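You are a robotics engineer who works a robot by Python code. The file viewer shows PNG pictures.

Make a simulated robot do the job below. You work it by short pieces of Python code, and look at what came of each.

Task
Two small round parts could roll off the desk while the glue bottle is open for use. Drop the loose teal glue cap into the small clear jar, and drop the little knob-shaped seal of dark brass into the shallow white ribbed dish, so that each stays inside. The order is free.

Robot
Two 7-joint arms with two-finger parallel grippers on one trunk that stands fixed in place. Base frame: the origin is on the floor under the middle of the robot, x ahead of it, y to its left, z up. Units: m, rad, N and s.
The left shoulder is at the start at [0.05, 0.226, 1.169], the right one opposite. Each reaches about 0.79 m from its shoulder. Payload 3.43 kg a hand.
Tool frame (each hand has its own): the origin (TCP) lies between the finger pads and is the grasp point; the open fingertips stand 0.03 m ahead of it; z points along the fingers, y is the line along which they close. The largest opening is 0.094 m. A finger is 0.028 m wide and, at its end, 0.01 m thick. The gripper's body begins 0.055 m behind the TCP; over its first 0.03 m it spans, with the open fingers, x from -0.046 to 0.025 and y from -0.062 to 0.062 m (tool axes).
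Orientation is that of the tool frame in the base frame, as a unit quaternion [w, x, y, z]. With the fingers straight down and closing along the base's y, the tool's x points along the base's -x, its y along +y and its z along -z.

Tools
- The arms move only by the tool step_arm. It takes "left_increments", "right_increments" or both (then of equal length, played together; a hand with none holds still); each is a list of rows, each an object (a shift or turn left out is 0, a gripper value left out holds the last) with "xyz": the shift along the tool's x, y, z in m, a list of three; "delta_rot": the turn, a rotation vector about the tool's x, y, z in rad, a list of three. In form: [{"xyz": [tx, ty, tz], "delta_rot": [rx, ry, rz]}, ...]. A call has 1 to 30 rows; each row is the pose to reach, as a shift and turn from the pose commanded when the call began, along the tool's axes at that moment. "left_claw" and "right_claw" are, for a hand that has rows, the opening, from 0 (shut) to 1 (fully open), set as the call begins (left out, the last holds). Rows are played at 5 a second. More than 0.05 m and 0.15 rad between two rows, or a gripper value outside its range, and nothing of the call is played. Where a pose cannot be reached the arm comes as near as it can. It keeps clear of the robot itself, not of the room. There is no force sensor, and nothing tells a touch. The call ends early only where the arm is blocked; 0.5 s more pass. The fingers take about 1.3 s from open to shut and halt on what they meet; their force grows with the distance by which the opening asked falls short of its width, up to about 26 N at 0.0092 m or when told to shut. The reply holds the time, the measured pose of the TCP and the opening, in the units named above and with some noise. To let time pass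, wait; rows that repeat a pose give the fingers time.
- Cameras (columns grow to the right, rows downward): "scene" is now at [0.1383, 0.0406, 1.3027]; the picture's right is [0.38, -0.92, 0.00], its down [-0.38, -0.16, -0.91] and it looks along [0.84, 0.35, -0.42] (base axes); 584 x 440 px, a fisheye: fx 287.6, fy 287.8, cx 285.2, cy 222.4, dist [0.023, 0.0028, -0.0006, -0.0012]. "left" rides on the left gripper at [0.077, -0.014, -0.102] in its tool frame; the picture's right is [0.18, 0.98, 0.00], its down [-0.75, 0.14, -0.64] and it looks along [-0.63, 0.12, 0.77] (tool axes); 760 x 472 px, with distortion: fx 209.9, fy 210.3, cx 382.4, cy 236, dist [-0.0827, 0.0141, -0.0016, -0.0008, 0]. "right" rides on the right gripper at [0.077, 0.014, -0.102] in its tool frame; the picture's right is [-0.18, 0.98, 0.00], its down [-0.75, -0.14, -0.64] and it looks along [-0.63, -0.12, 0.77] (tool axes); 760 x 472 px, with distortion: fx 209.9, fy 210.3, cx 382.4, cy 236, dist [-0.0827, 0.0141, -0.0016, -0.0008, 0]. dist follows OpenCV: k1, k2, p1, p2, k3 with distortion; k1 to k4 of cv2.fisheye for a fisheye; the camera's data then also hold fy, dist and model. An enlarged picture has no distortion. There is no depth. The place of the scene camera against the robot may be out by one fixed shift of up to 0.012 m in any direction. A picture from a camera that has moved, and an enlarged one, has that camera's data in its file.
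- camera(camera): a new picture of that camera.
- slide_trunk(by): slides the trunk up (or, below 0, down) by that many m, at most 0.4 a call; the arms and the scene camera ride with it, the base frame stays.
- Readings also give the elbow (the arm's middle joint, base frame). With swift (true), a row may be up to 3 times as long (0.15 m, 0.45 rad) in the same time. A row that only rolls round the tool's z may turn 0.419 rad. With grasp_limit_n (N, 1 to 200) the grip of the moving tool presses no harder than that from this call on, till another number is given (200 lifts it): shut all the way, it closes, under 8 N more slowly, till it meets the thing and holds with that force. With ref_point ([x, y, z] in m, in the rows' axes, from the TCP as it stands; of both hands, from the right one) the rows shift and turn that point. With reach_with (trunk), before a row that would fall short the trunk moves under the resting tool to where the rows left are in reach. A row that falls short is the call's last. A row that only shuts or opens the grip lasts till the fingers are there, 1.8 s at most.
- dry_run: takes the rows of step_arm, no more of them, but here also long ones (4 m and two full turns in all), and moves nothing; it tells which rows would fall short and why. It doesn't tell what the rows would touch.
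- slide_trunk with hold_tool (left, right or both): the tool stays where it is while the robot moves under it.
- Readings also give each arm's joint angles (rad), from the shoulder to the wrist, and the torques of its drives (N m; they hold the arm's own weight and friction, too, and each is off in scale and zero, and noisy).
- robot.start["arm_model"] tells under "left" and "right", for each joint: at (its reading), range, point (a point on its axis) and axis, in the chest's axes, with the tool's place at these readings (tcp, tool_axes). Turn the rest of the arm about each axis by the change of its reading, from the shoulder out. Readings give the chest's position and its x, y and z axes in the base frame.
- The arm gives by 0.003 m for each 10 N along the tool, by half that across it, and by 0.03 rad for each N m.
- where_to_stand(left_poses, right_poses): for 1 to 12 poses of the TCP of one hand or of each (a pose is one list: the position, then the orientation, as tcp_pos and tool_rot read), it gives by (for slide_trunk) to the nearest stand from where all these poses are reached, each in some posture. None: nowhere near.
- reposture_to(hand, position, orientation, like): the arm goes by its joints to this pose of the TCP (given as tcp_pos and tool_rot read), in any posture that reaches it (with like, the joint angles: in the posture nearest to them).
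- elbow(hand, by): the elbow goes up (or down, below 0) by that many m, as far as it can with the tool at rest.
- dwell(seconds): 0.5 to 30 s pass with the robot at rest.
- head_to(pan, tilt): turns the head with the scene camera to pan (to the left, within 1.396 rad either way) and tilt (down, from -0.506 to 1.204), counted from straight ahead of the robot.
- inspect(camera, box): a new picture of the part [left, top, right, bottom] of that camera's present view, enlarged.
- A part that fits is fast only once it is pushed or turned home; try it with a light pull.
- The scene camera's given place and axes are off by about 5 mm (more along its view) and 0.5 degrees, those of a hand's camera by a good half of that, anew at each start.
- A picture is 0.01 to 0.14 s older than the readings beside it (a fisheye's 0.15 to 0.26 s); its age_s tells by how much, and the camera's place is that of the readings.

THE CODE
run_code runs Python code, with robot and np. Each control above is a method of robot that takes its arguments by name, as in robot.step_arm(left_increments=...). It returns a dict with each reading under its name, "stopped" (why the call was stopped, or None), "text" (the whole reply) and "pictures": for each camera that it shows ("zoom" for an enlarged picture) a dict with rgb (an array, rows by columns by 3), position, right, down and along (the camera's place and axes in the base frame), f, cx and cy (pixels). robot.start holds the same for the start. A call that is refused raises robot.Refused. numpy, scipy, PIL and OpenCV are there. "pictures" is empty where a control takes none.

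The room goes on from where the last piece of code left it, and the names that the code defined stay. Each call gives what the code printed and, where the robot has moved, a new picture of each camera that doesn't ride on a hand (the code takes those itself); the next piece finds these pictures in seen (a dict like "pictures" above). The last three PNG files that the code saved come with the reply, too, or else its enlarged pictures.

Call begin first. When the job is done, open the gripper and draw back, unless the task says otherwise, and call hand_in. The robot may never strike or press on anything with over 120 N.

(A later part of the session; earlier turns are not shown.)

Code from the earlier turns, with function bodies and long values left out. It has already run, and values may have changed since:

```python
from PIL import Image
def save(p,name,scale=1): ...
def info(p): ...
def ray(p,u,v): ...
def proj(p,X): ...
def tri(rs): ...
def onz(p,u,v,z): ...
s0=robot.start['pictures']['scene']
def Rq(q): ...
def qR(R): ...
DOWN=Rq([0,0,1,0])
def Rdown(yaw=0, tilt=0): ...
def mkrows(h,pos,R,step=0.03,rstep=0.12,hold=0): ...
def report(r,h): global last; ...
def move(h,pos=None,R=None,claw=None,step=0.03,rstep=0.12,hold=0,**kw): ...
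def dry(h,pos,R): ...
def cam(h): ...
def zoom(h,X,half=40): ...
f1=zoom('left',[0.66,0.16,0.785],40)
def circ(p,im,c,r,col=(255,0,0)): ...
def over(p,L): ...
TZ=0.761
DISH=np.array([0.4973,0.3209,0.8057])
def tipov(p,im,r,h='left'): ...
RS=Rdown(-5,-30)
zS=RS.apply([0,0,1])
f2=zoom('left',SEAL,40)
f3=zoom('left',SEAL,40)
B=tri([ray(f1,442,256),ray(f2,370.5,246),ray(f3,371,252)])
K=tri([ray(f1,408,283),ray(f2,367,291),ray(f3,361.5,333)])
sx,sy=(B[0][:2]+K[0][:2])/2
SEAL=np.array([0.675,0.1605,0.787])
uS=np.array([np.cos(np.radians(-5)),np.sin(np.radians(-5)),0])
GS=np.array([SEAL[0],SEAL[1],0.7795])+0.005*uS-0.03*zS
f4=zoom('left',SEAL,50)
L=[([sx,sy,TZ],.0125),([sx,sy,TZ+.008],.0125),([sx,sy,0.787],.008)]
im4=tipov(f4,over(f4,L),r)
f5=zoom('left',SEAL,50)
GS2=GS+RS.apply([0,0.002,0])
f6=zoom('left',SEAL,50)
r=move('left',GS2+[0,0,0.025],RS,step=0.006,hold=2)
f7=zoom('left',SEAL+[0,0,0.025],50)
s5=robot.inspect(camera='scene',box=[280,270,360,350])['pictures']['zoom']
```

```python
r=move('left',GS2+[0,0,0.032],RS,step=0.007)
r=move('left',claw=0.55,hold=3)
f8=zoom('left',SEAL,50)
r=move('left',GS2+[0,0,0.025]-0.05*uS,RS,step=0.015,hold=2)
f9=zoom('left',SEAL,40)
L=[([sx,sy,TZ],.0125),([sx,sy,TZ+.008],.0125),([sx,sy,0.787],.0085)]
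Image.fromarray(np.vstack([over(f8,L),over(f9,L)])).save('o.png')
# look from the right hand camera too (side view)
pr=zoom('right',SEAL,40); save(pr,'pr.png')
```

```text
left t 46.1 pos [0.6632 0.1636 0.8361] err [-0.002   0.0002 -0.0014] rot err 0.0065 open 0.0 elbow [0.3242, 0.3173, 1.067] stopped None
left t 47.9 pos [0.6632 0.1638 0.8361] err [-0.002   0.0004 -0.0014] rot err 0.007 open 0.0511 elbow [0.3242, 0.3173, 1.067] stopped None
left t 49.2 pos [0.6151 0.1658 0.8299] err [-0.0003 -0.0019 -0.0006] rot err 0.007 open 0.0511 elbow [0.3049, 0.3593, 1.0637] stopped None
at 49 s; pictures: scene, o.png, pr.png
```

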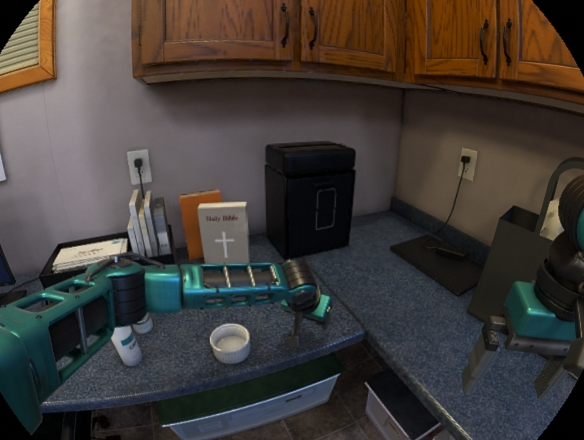

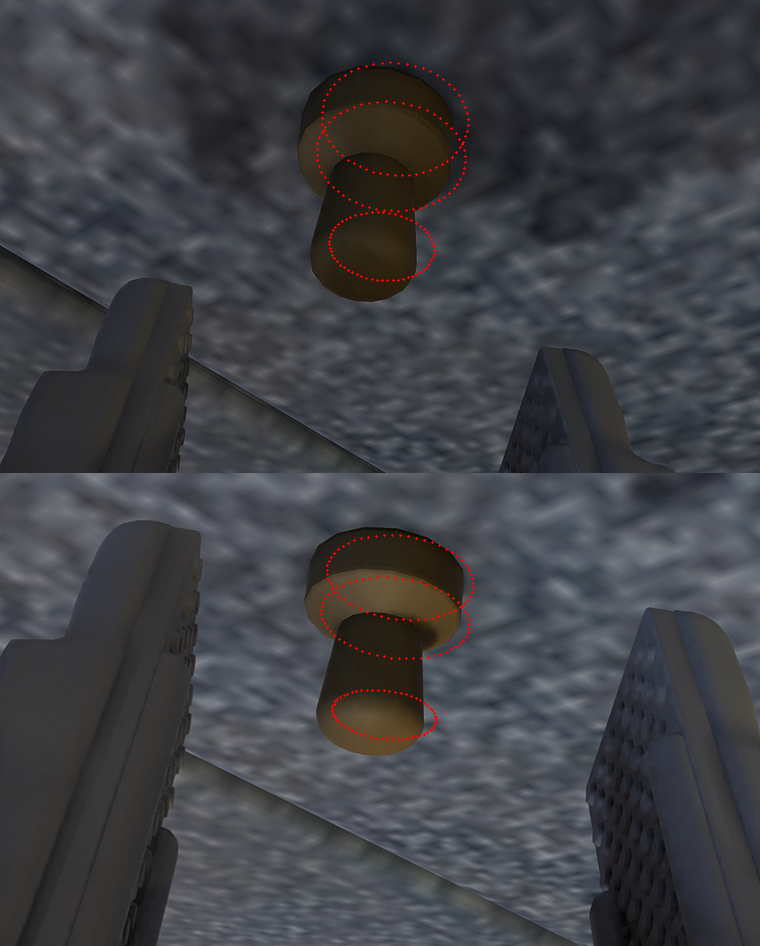

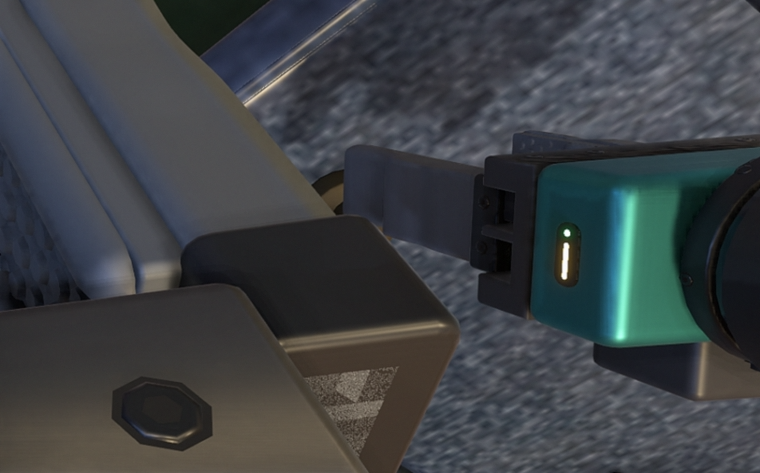

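```python
print('base',onz(f8,375,158,0.768),onz(f9,383,610-473,0.768),'knob',onz(f8,363,257,0.787),onz(f9,370,713-473,0.787))
print(tri([ray(f8,363,257),ray(f9,370,713-473)]))
print('bag corners',onz(s0,467,311,TZ),onz(s0,560,366,TZ), 'pad',onz(s0,460,295,TZ))
RV=Rdown(55,-20); pv=np.array([0.565,-0.02,0.90])
print(pv+RV.apply([0.077,0.014,-0.102]), pv+RV.apply([0,0,-0.19]))
dry('right',pv+[0,0,0.08],RV)
dry('right',pv,RV)
```

```text
base [0.6766 0.1578 0.768 ] [0.6744 0.1583 0.768 ] knob [0.6784 0.1577 0.787 ] [0.6752 0.1582 0.787 ]
(array([0.6852, 0.1578, 0.7818]), [0.0001, 0.0001])
bag corners [ 0.852  -0.2522  0.761 ] [ 0.6652 -0.5298  0.761 ] pad [ 0.9297 -0.2381  0.761 ]
[ 0.49202017 -0.09981775  0.9695131 ] [ 0.52772681 -0.07323163  1.0785416 ]
right hand would fall short: row 9 (row 9: joint 7 at its end (1 is at the shoulder); short by 0.019 m and 0.07 rad; another posture of the arm reaches the last pose; with reach_with the robot looks for a place from which the rows are in reach)
right hand would fall short: row 10 (row 10: joint 7 at its end (1 is at the shoulder); short by 0.022 m and 0.087 rad; another posture of the arm reaches the last pose; with reach_with the robot looks for a place from which the rows are in reach)
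at 49 s; pictures: scene
```

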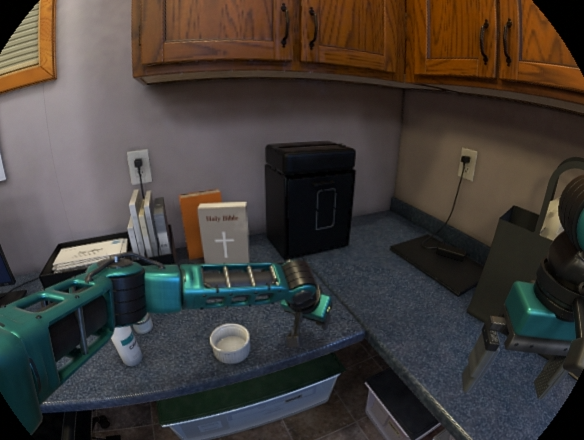

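```python
RV=Rdown(0,-20); pv=np.array([0.62,-0.05,0.86])
dry('right',pv,RV)
rr=move('right',[0.55,-0.06,0.95],Rdown(0,-15),step=0.025,hold=1)
rr=move('right',pv,RV,step=0.02,hold=1)
SEAL=np.array([0.676,0.158,0.787]); sx,sy=SEAL[:2]
GS=np.array([SEAL[0],SEAL[1],0.7785])+0.009*uS-0.03*zS+RS.apply([0,0.002,0])
r=move('left',GS-0.035*zS,RS,step=0.015,hold=1)
r=move('left',GS,RS,step=0.006,hold=2)
L=[([sx,sy,TZ],.0125),([sx,sy,TZ+.008],.0125),([sx,sy,0.787],.0085)]
f5=zoom('left',SEAL,50); pr=zoom('right',SEAL,40)
Image.fromarray(np.vstack([tipov(f5,over(f5,L),r),tipov(pr,over(pr,L),r)])).save('o.png')
```

```text
every row is in reach
right t 51.8 pos [ 0.5503 -0.0604  0.95  ] err [ 0.0003 -0.0004  0.    ] rot err 0.0046 open 0.0939 elbow [0.3424, -0.3112, 1.1412] stopped None
right t 53.5 pos [ 0.6196 -0.051   0.8614] err [-0.0004 -0.001   0.0014] rot err 0.0044 open 0.0939 elbow [0.3453, -0.2443, 1.0961] stopped None
left t 54.6 pos [0.6533 0.1615 0.8349] err [ 0.0005 -0.0005  0.0001] rot err 0.0087 open 0.0511 elbow [0.3189, 0.3263, 1.0675] stopped None
left t 56.3 pos [0.6692 0.16   0.8041] err [-0.001  -0.0005 -0.0004] rot err 0.0061 open 0.0511 elbow [0.3218, 0.2971, 1.0559] stopped None
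at 56 s; pictures: scene, o.png
```

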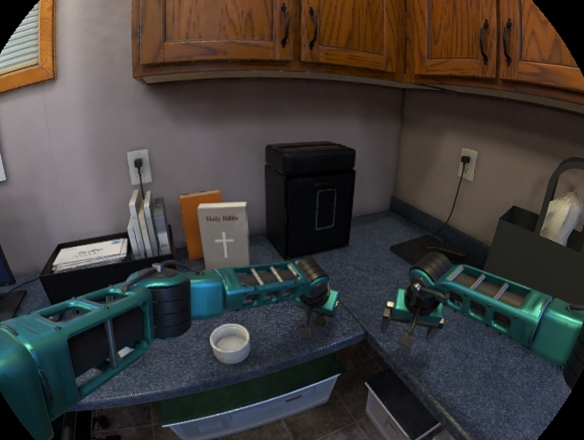

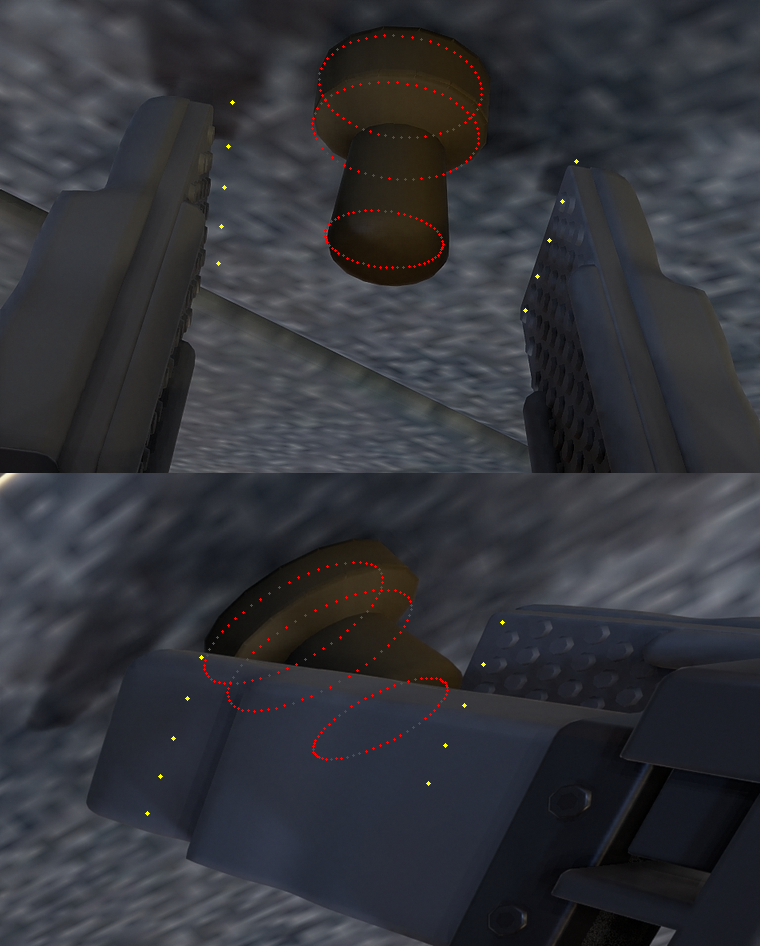

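```python
r=move('left',GS,RS,claw=0.0,hold=3,grasp_limit_n=26)
print(r['left_joint torques'])
def zb(h,box): return robot.inspect(camera=h,box=box)['pictures']['zoom']
ul,vl=proj(cam('left'),SEAL)[0]; ur,vr=proj(cam('right'),SEAL)[0]
bl=[int(ul-40),int(vl-48),int(ul+40),int(vl+32)]; br=[int(ur-35),int(vr-40),int(ur+45),int(vr+40)]
ims=[np.hstack([zb('left',bl)['rgb'],zb('right',br)['rgb']])]
for dz in(0.003,0.006):
    r=move('left',GS+[0,0,dz],RS,step=0.002,hold=1); print(r['left_joint torques'])
    ims.append(np.hstack([zb('left',bl)['rgb'],zb('right',br)['rgb']]))
Image.fromarray(np.vstack(ims)).save('o.png')
```

```text
left t 58.1 pos [0.6708 0.1596 0.8035] err [ 0.0006 -0.0009 -0.001 ] rot err 0.006 open 0.0154 elbow [0.3258, 0.2944, 1.0513] stopped None
[15.6, -0.11, 4.35, 2.72, -0.02, 0.34, 0.03]
left t 58.9 pos [0.6696 0.159  0.8071] err [-0.0006 -0.0015 -0.0004] rot err 0.006 open 0.0154 elbow [0.322, 0.295, 1.0533] stopped None
[16.87, 0.65, 4.93, 2.72, -0.11, 0.37, 0.01]
left t 59.8 pos [0.6686 0.1602 0.8111] err [-0.0016 -0.0003  0.0006] rot err 0.006 open 0.0154 elbow [0.3218, 0.2975, 1.0574] stopped None
[17.02, 0.59, 5.08, 2.99, -0.08, 0.37, 0.0]
at 60 s; pictures: scene, o.png
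```

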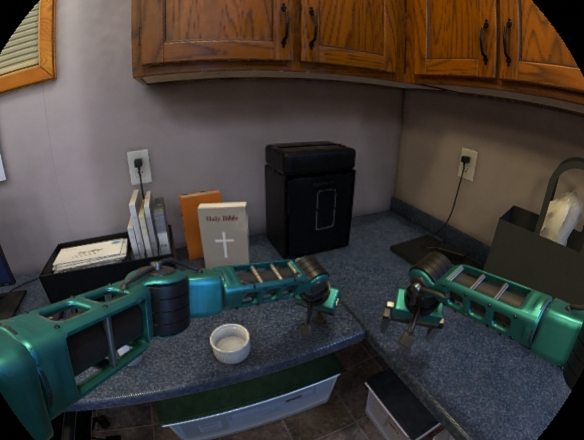

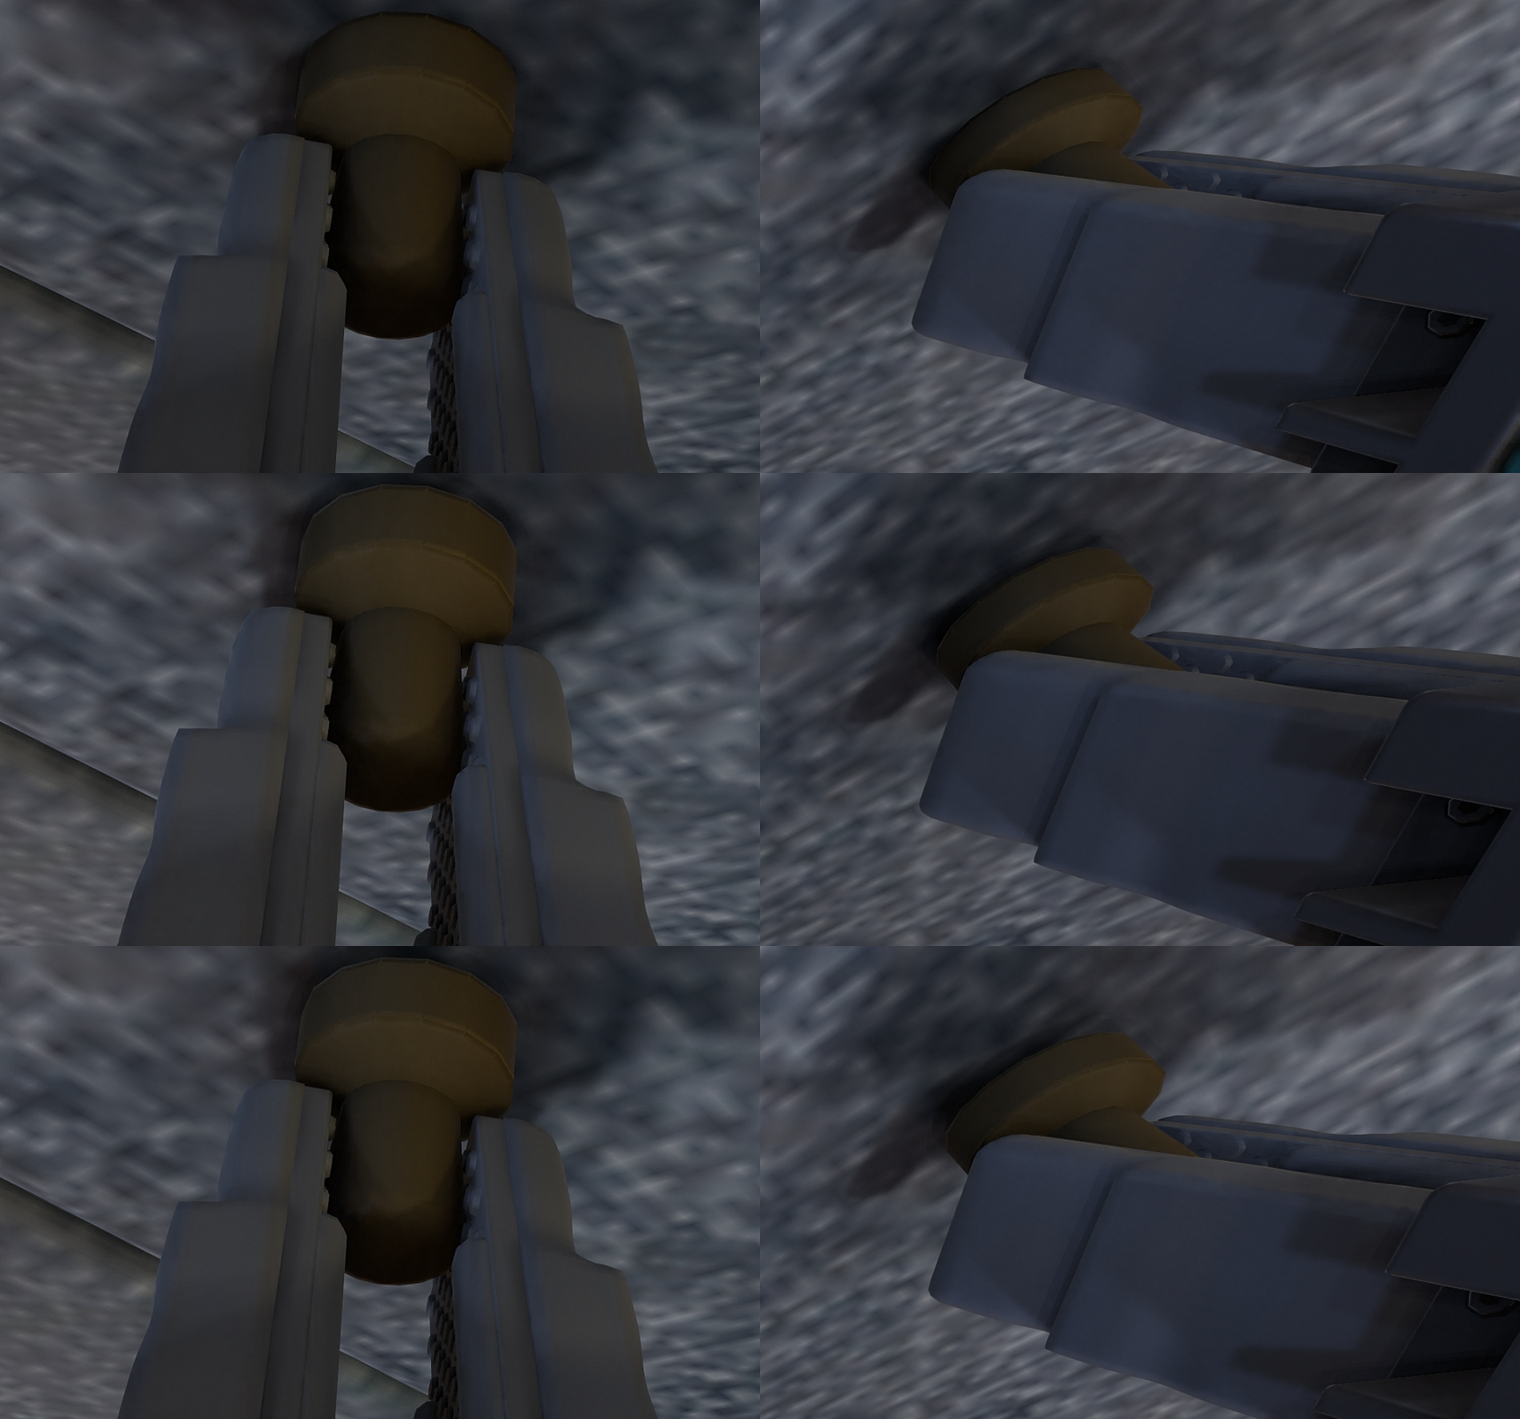

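```python
ref=zb('left',bl)['rgb']
r=robot.dwell(seconds=4); report(r,'left')
i1=zb('left',bl)['rgb']
r=move('left',GS+[0,0,0.015],RS,step=0.004,hold=2)
i2=zb('left',bl)['rgb']
Image.fromarray(np.vstack([ref,i1,i2])).save('o.png')
```

```text
left t 63.8 pos [0.6686 0.1602 0.811 ] err [-0.0016 -0.0003  0.0005] rot err 0.006 open 0.0154 elbow [0.3218, 0.2975, 1.0574] stopped None
left t 64.9 pos [0.6694 0.1608 0.8189] err [-0.0008  0.0003 -0.0006] rot err 0.0061 open 0.0154 elbow [0.3242, 0.3009, 1.059] stopped None
at 65 s; pictures: scene, o.png
```

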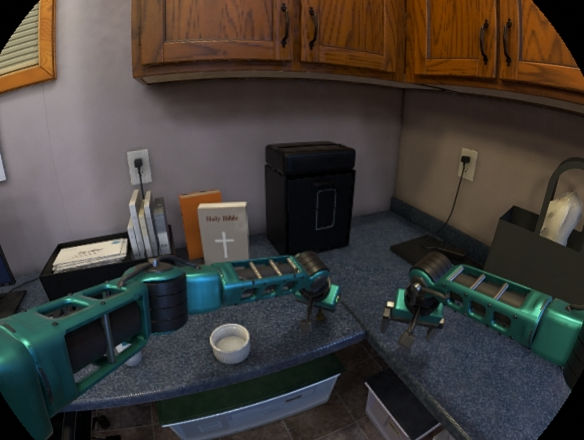

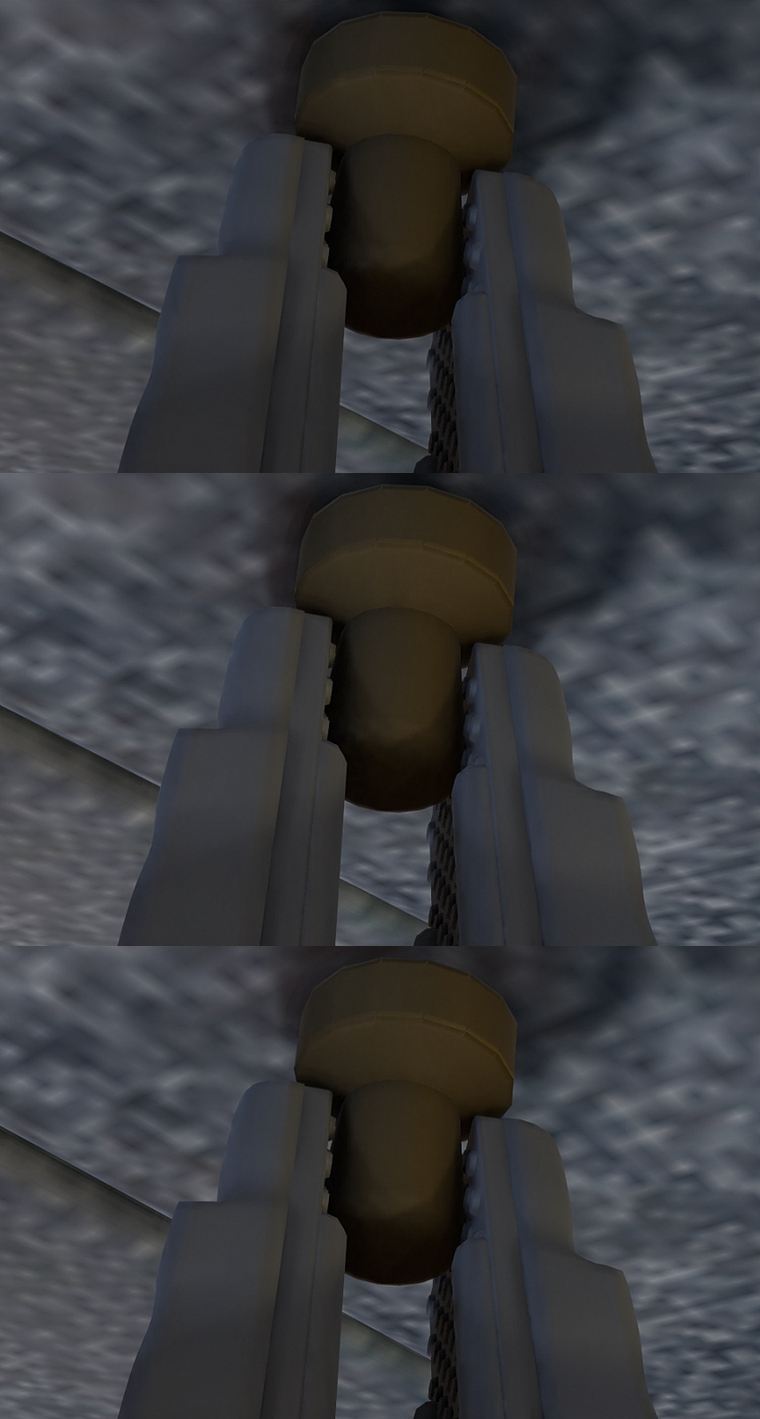

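```python
soff=GS-np.array([sx,sy,TZ])  # TCP relative to seal bottom centre
def at(x,y,zb_): return np.array([x,y,zb_])+soff
def chk(r): assert r['left_opening']>0.013, 'lost'
r=move('left',at(0.60,0.295,TZ+0.015),RS,step=0.012); chk(r)
r=move('left',at(0.595,0.297,0.825),RS,step=0.008); chk(r)
g1=cam('left'); save(g1,'l.png',1.5)
r=move('left',at(DISH[0],DISH[1],0.825),RS,step=0.01,hold=2); chk(r)
print(r['left_joint angles'])
g2=zoom('left',[DISH[0],DISH[1],0.80],90)
L=[(DISH,.045),([*DISH[:2],TZ+.005],.037),([*DISH[:2],0.825],.0127)]
Image.fromarray(over(g2,L)).save('o.png')
s5=robot.inspect(camera='scene',box=[170,270,290,390])['pictures']['zoom']; save(s5,'s5.png',1.2)
```

```text
left t 68.2 pos [0.5938 0.2985 0.8187] err [-0.0004  0.001  -0.0008] rot err 0.0043 open 0.0154 elbow [0.2492, 0.4341, 1.073] stopped None
left t 69.9 pos [0.5897 0.2992 0.8677] err [ 0.0005 -0.0003 -0.0008] rot err 0.0062 open 0.0154 elbow [0.2433, 0.4486, 1.094] stopped None
left t 72.6 pos [0.4894 0.3242 0.8672] err [-0.0021  0.0008 -0.0013] rot err 0.0062 open 0.0154 elbow [0.1671, 0.4988, 1.1127] stopped None
[1.077, 1.189, -1.428, 1.869, 0.932, -0.922, 0.78]
at 73 s; pictures: scene, l.png, o.png, s5.png
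```

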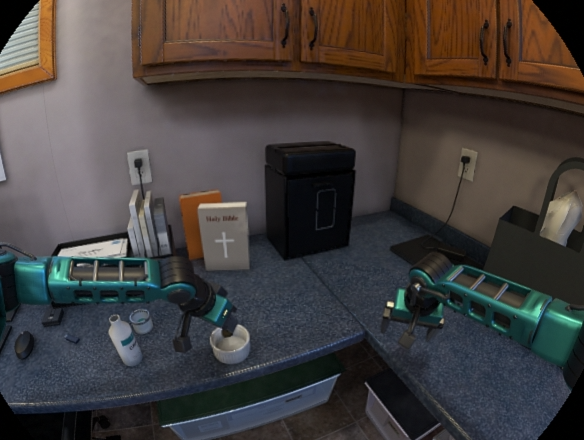

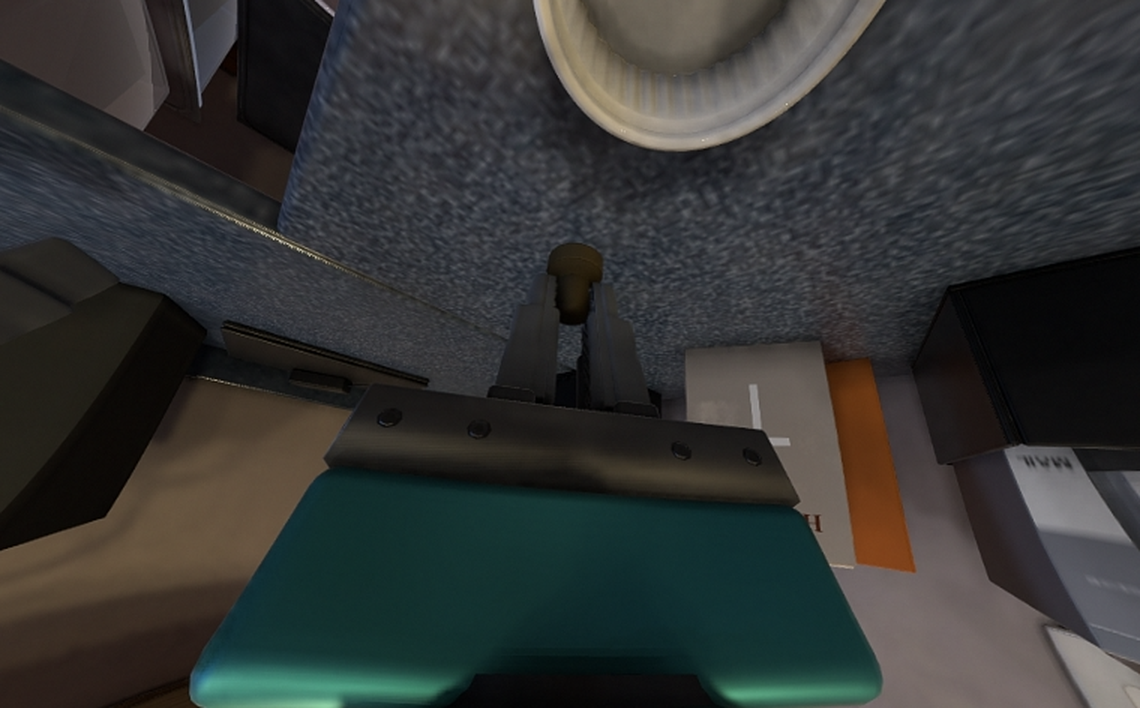

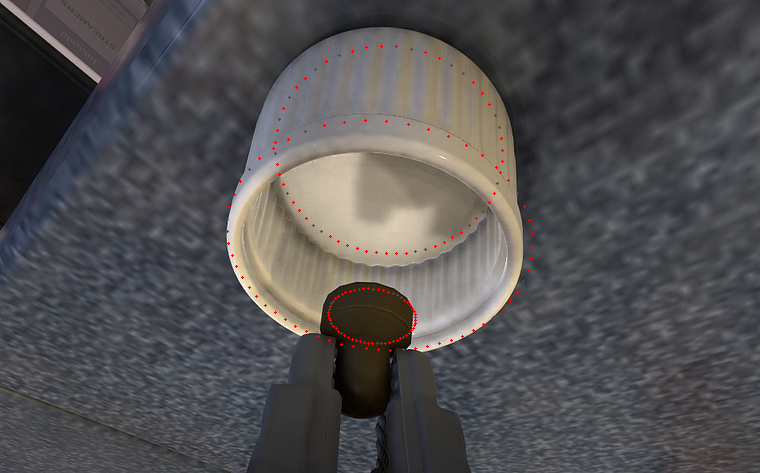

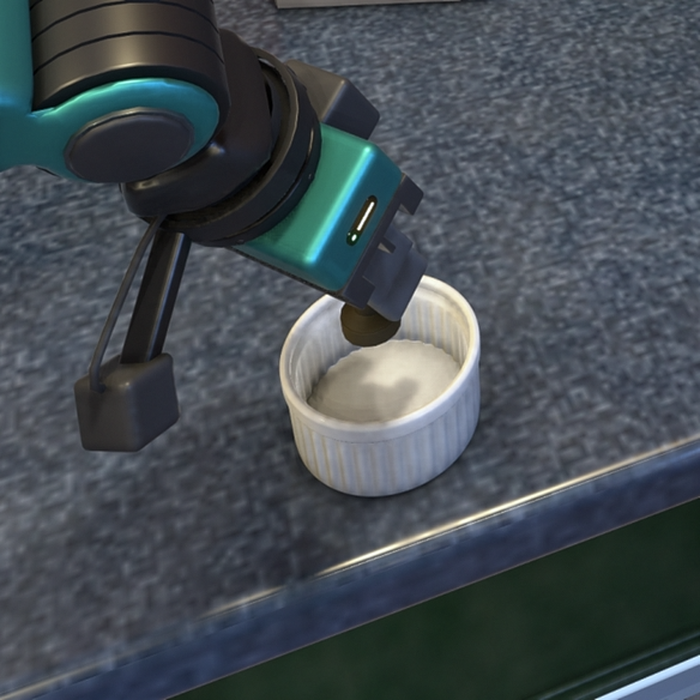

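```python
r=move('left',at(0.501,0.3205,0.80),RS,step=0.007); chk(r)
r=move('left',at(0.501,0.3205,0.776),RS,step=0.005,hold=2); chk(r)
g2=zoom('left',[DISH[0],DISH[1],0.79],100); save(g2,'o.png')
s5=robot.inspect(camera='scene',box=[190,305,270,385])['pictures']['zoom']; save(s5,'s5.png',1.2)
pr=zoom('right',[DISH[0],DISH[1],0.80],50); save(pr,'pr.png')
```

```text
left t 73.7 pos [0.4939 0.3228 0.8421] err [-0.0013 -0.0002 -0.0014] rot err 0.0043 open 0.0154 elbow [0.1748, 0.4957, 1.1025] stopped None
left t 75.4 pos [0.4934 0.3229 0.8176] err [-0.0018 -0.0001 -0.0019] rot err 0.0089 open 0.0154 elbow [0.1802, 0.4921, 1.0921] stopped None
Traceback (most recent call last):
  File "code28", line 6, in <module>
    pr=zoom('right',[DISH[0],DISH[1],0.80],50); save(pr,'pr.png')
  File "code3", line 41, in zoom
    return robot.inspect(camera=h,box=bx)['pictures']['zoom']
           ~~~~~~~~~~~~~^^^^^^^^^^^^^^^^^
Refused: 477784401 is not a number from 0 to 760
at 75 s; pictures: scene, o.png, s5.png
```

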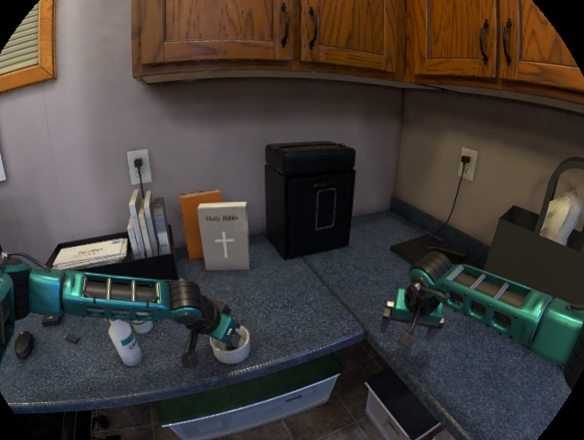

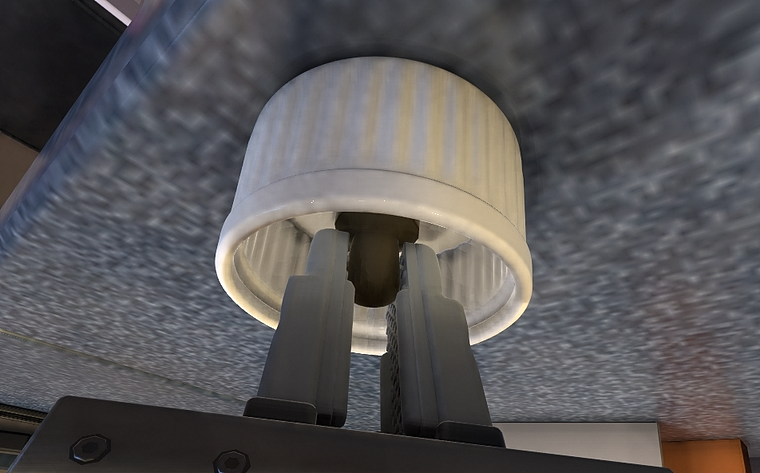

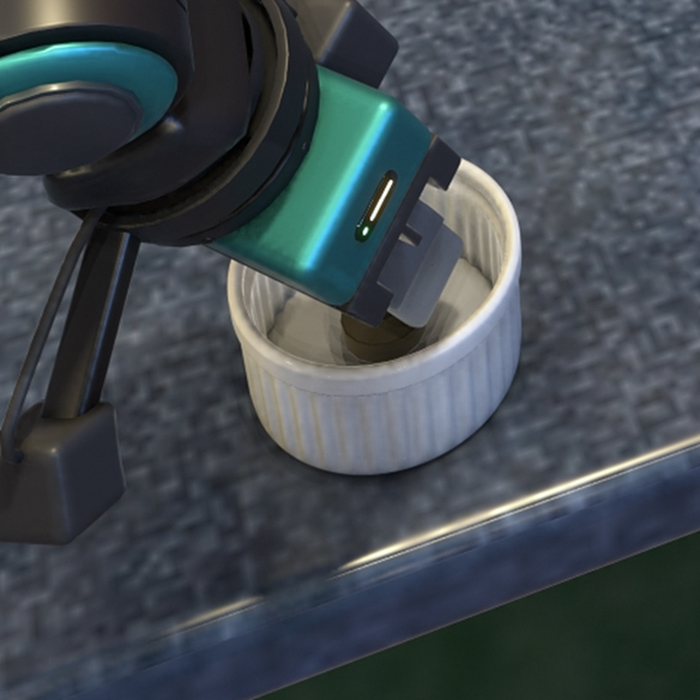

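```python
r=move('left',at(0.501,0.3205,0.773),RS,step=0.003,hold=1)
r=move('left',claw=0.29,hold=4)
r=move('left',at(0.499,0.3205,0.85),RS,step=0.01,hold=1)
g2=zoom('left',[DISH[0],DISH[1],0.79],80); save(g2,'o.png')
s5=robot.inspect(camera='scene',box=[190,305,270,385])['pictures']['zoom']; save(s5,'s5.png',1.2)
```

```text
left t 76.0 pos [0.4948 0.3223 0.8159] err [-0.0004 -0.0007 -0.0006] rot err 0.0057 open 0.0154 elbow [0.1791, 0.488, 1.091] stopped None
left t 77.4 pos [0.4941 0.3229 0.8167] err [-0.0011 -0.0001  0.0002] rot err 0.006 open 0.0272 elbow [0.1791, 0.488, 1.091] stopped None
left t 79.7 pos [0.4935 0.3241 0.8937] err [0.0003 0.0011 0.0002] rot err 0.006 open 0.0272 elbow [0.1682, 0.5039, 1.1195] stopped None
at 80 s; pictures: scene, o.png, s5.png
```

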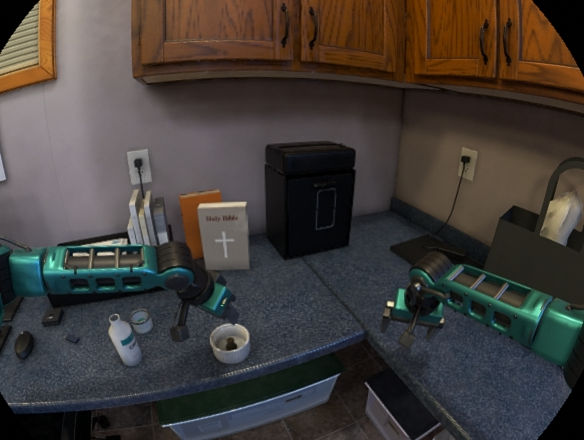

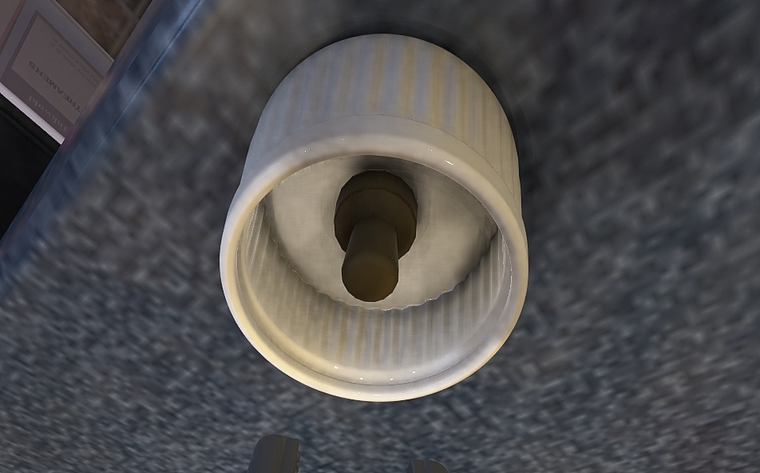

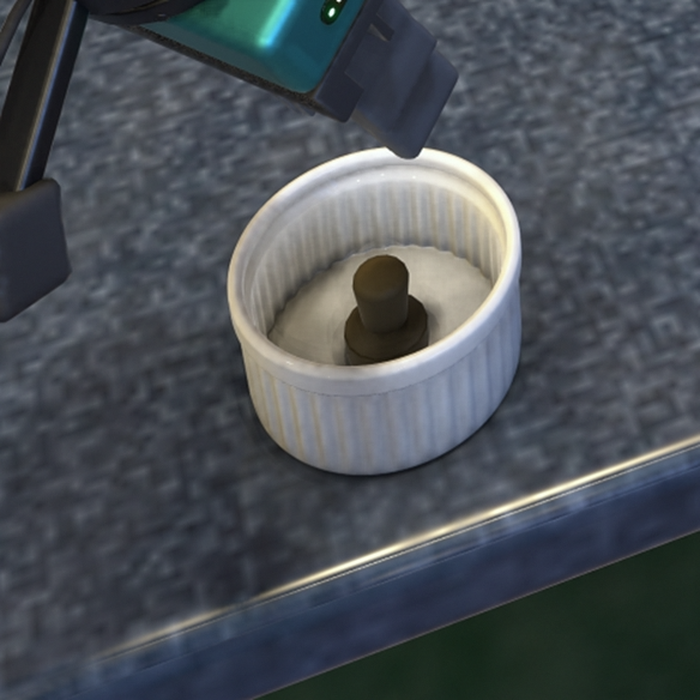

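```python
r=move('left',[0.47,0.34,1.0],Rdown(0,-10),claw=1.0,step=0.025)
r=move('left',[0.40,0.43,1.06],DOWN,step=0.025,hold=1)
rr=move('right',[0.55,-0.06,0.96],Rdown(0,-15),step=0.025)
rr=move('right',[0.38,-0.15,1.04],DOWN,step=0.025,hold=1)
robot.dwell(seconds=2)
lf=cam('left'); 
zf=zoom('left',[0.44,0.45,0.79],120); save(zf,'o.png',1.4)
sf=robot.camera(camera='scene')['pictures']['scene']
Image.fromarray(np.vstack([s0['rgb'][130:420,0:400],sf['rgb'][130:420,0:400]])).resize((800,1160),Image.LANCZOS).save('cmp.png')
s5=robot.inspect(camera='scene',box=[100,260,260,420])['pictures']['zoom']; save(s5,'s5.png',1.4)
```

```text
left t 81.1 pos [0.4689 0.3397 0.9994] err [-0.0011 -0.0003 -0.0006] rot err 0.002 open 0.0936 elbow [0.1914, 0.4964, 1.1524] stopped None
left t 82.9 pos [0.4007 0.4305 1.0588] err [ 0.0007  0.0005 -0.0012] rot err 0.0035 open 0.0936 elbow [0.1317, 0.5179, 1.1731] stopped None
right t 84.4 pos [ 0.5485 -0.0617  0.9589] err [-0.0015 -0.0017 -0.0011] rot err 0.0041 open 0.0939 elbow [0.3398, -0.3103, 1.1524] stopped None
right t 86.7 pos [ 0.3808 -0.1493  1.0381] err [ 0.0008  0.0007 -0.0019] rot err 0.0028 open 0.0939 elbow [0.2827, -0.4221, 1.1793] stopped None
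at 89 s; pictures: scene, o.png, cmp.png, s5.png
```

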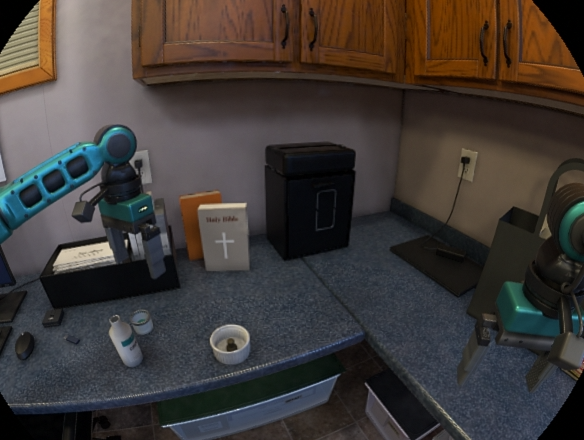

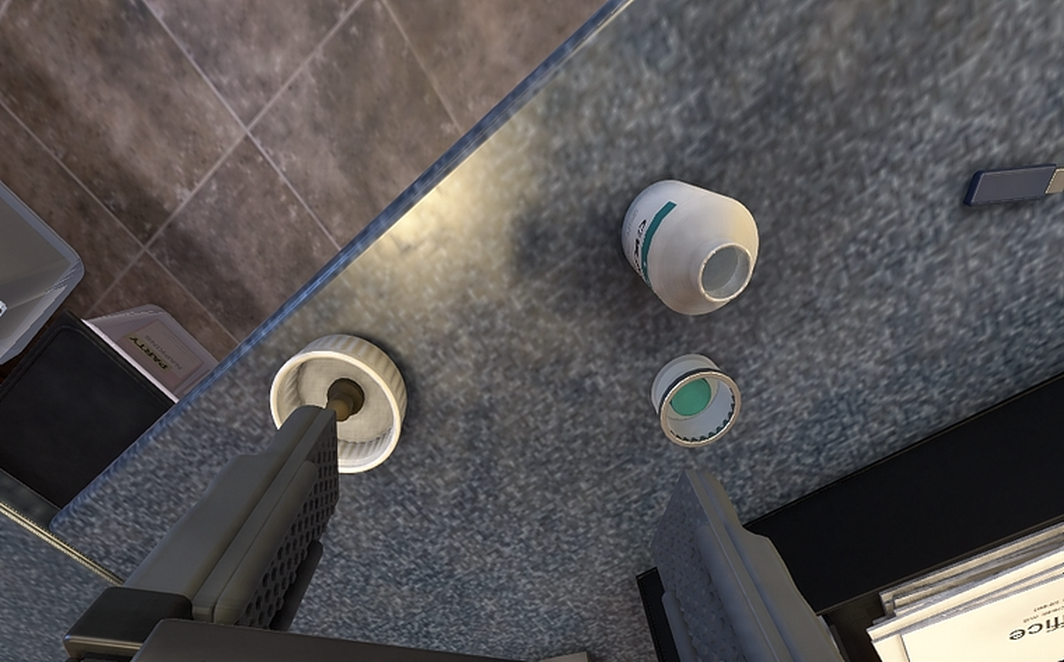

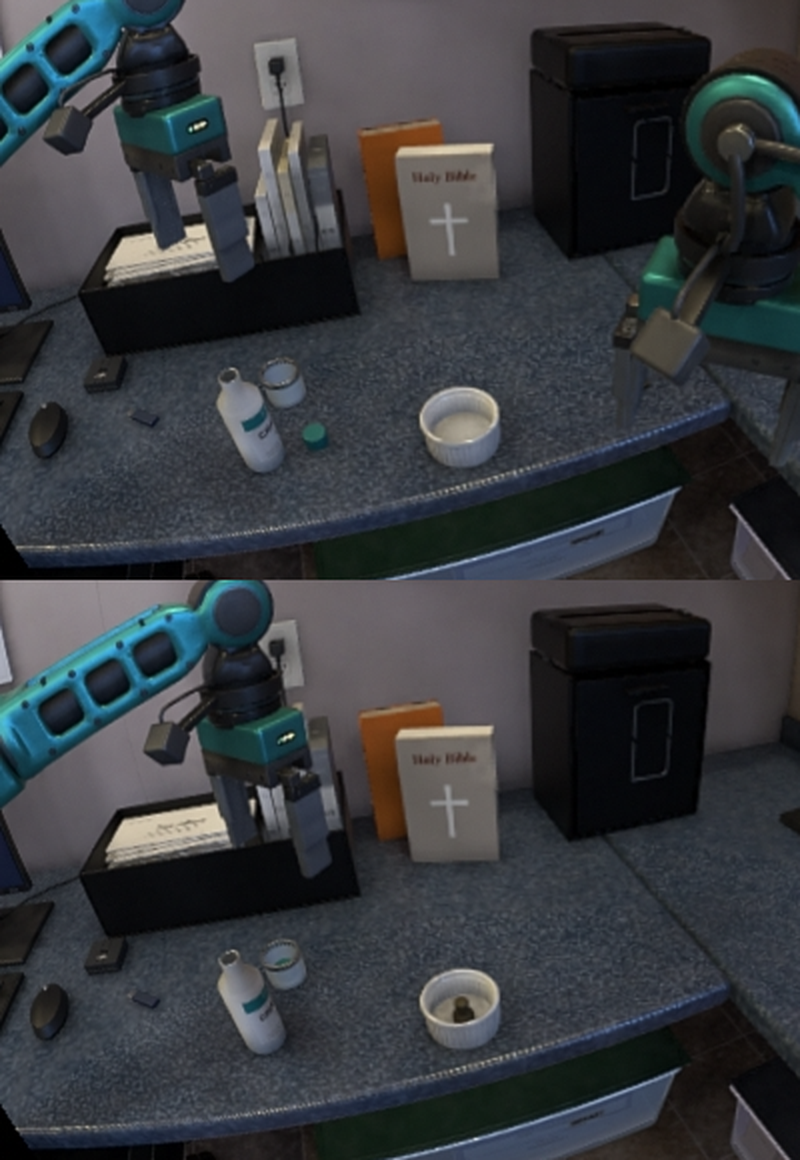

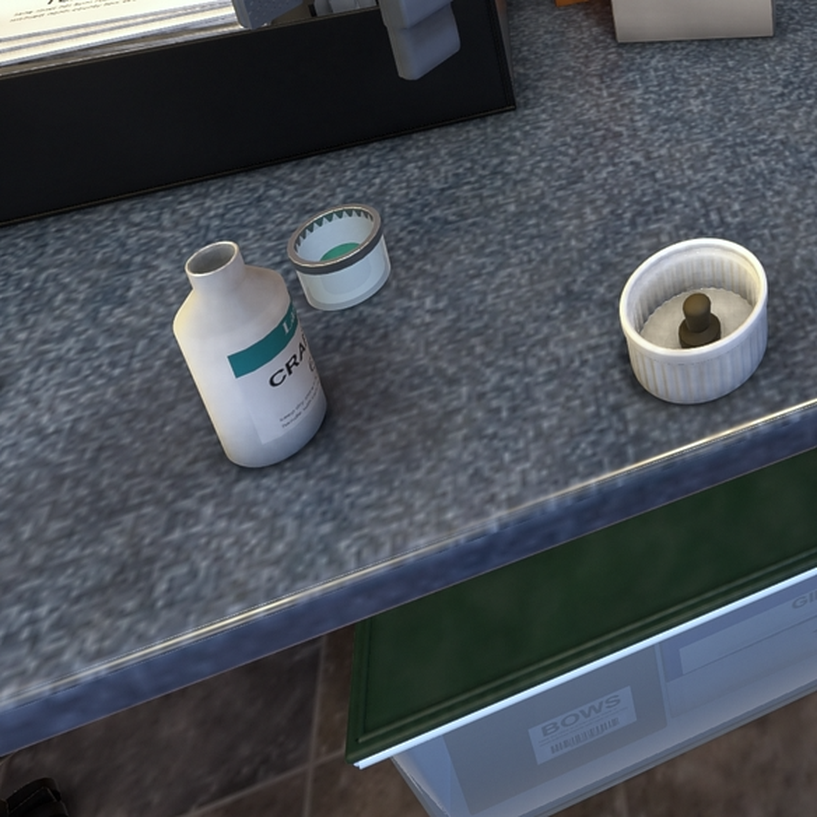

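Request:
hand_in()

```text
Handed in.
```

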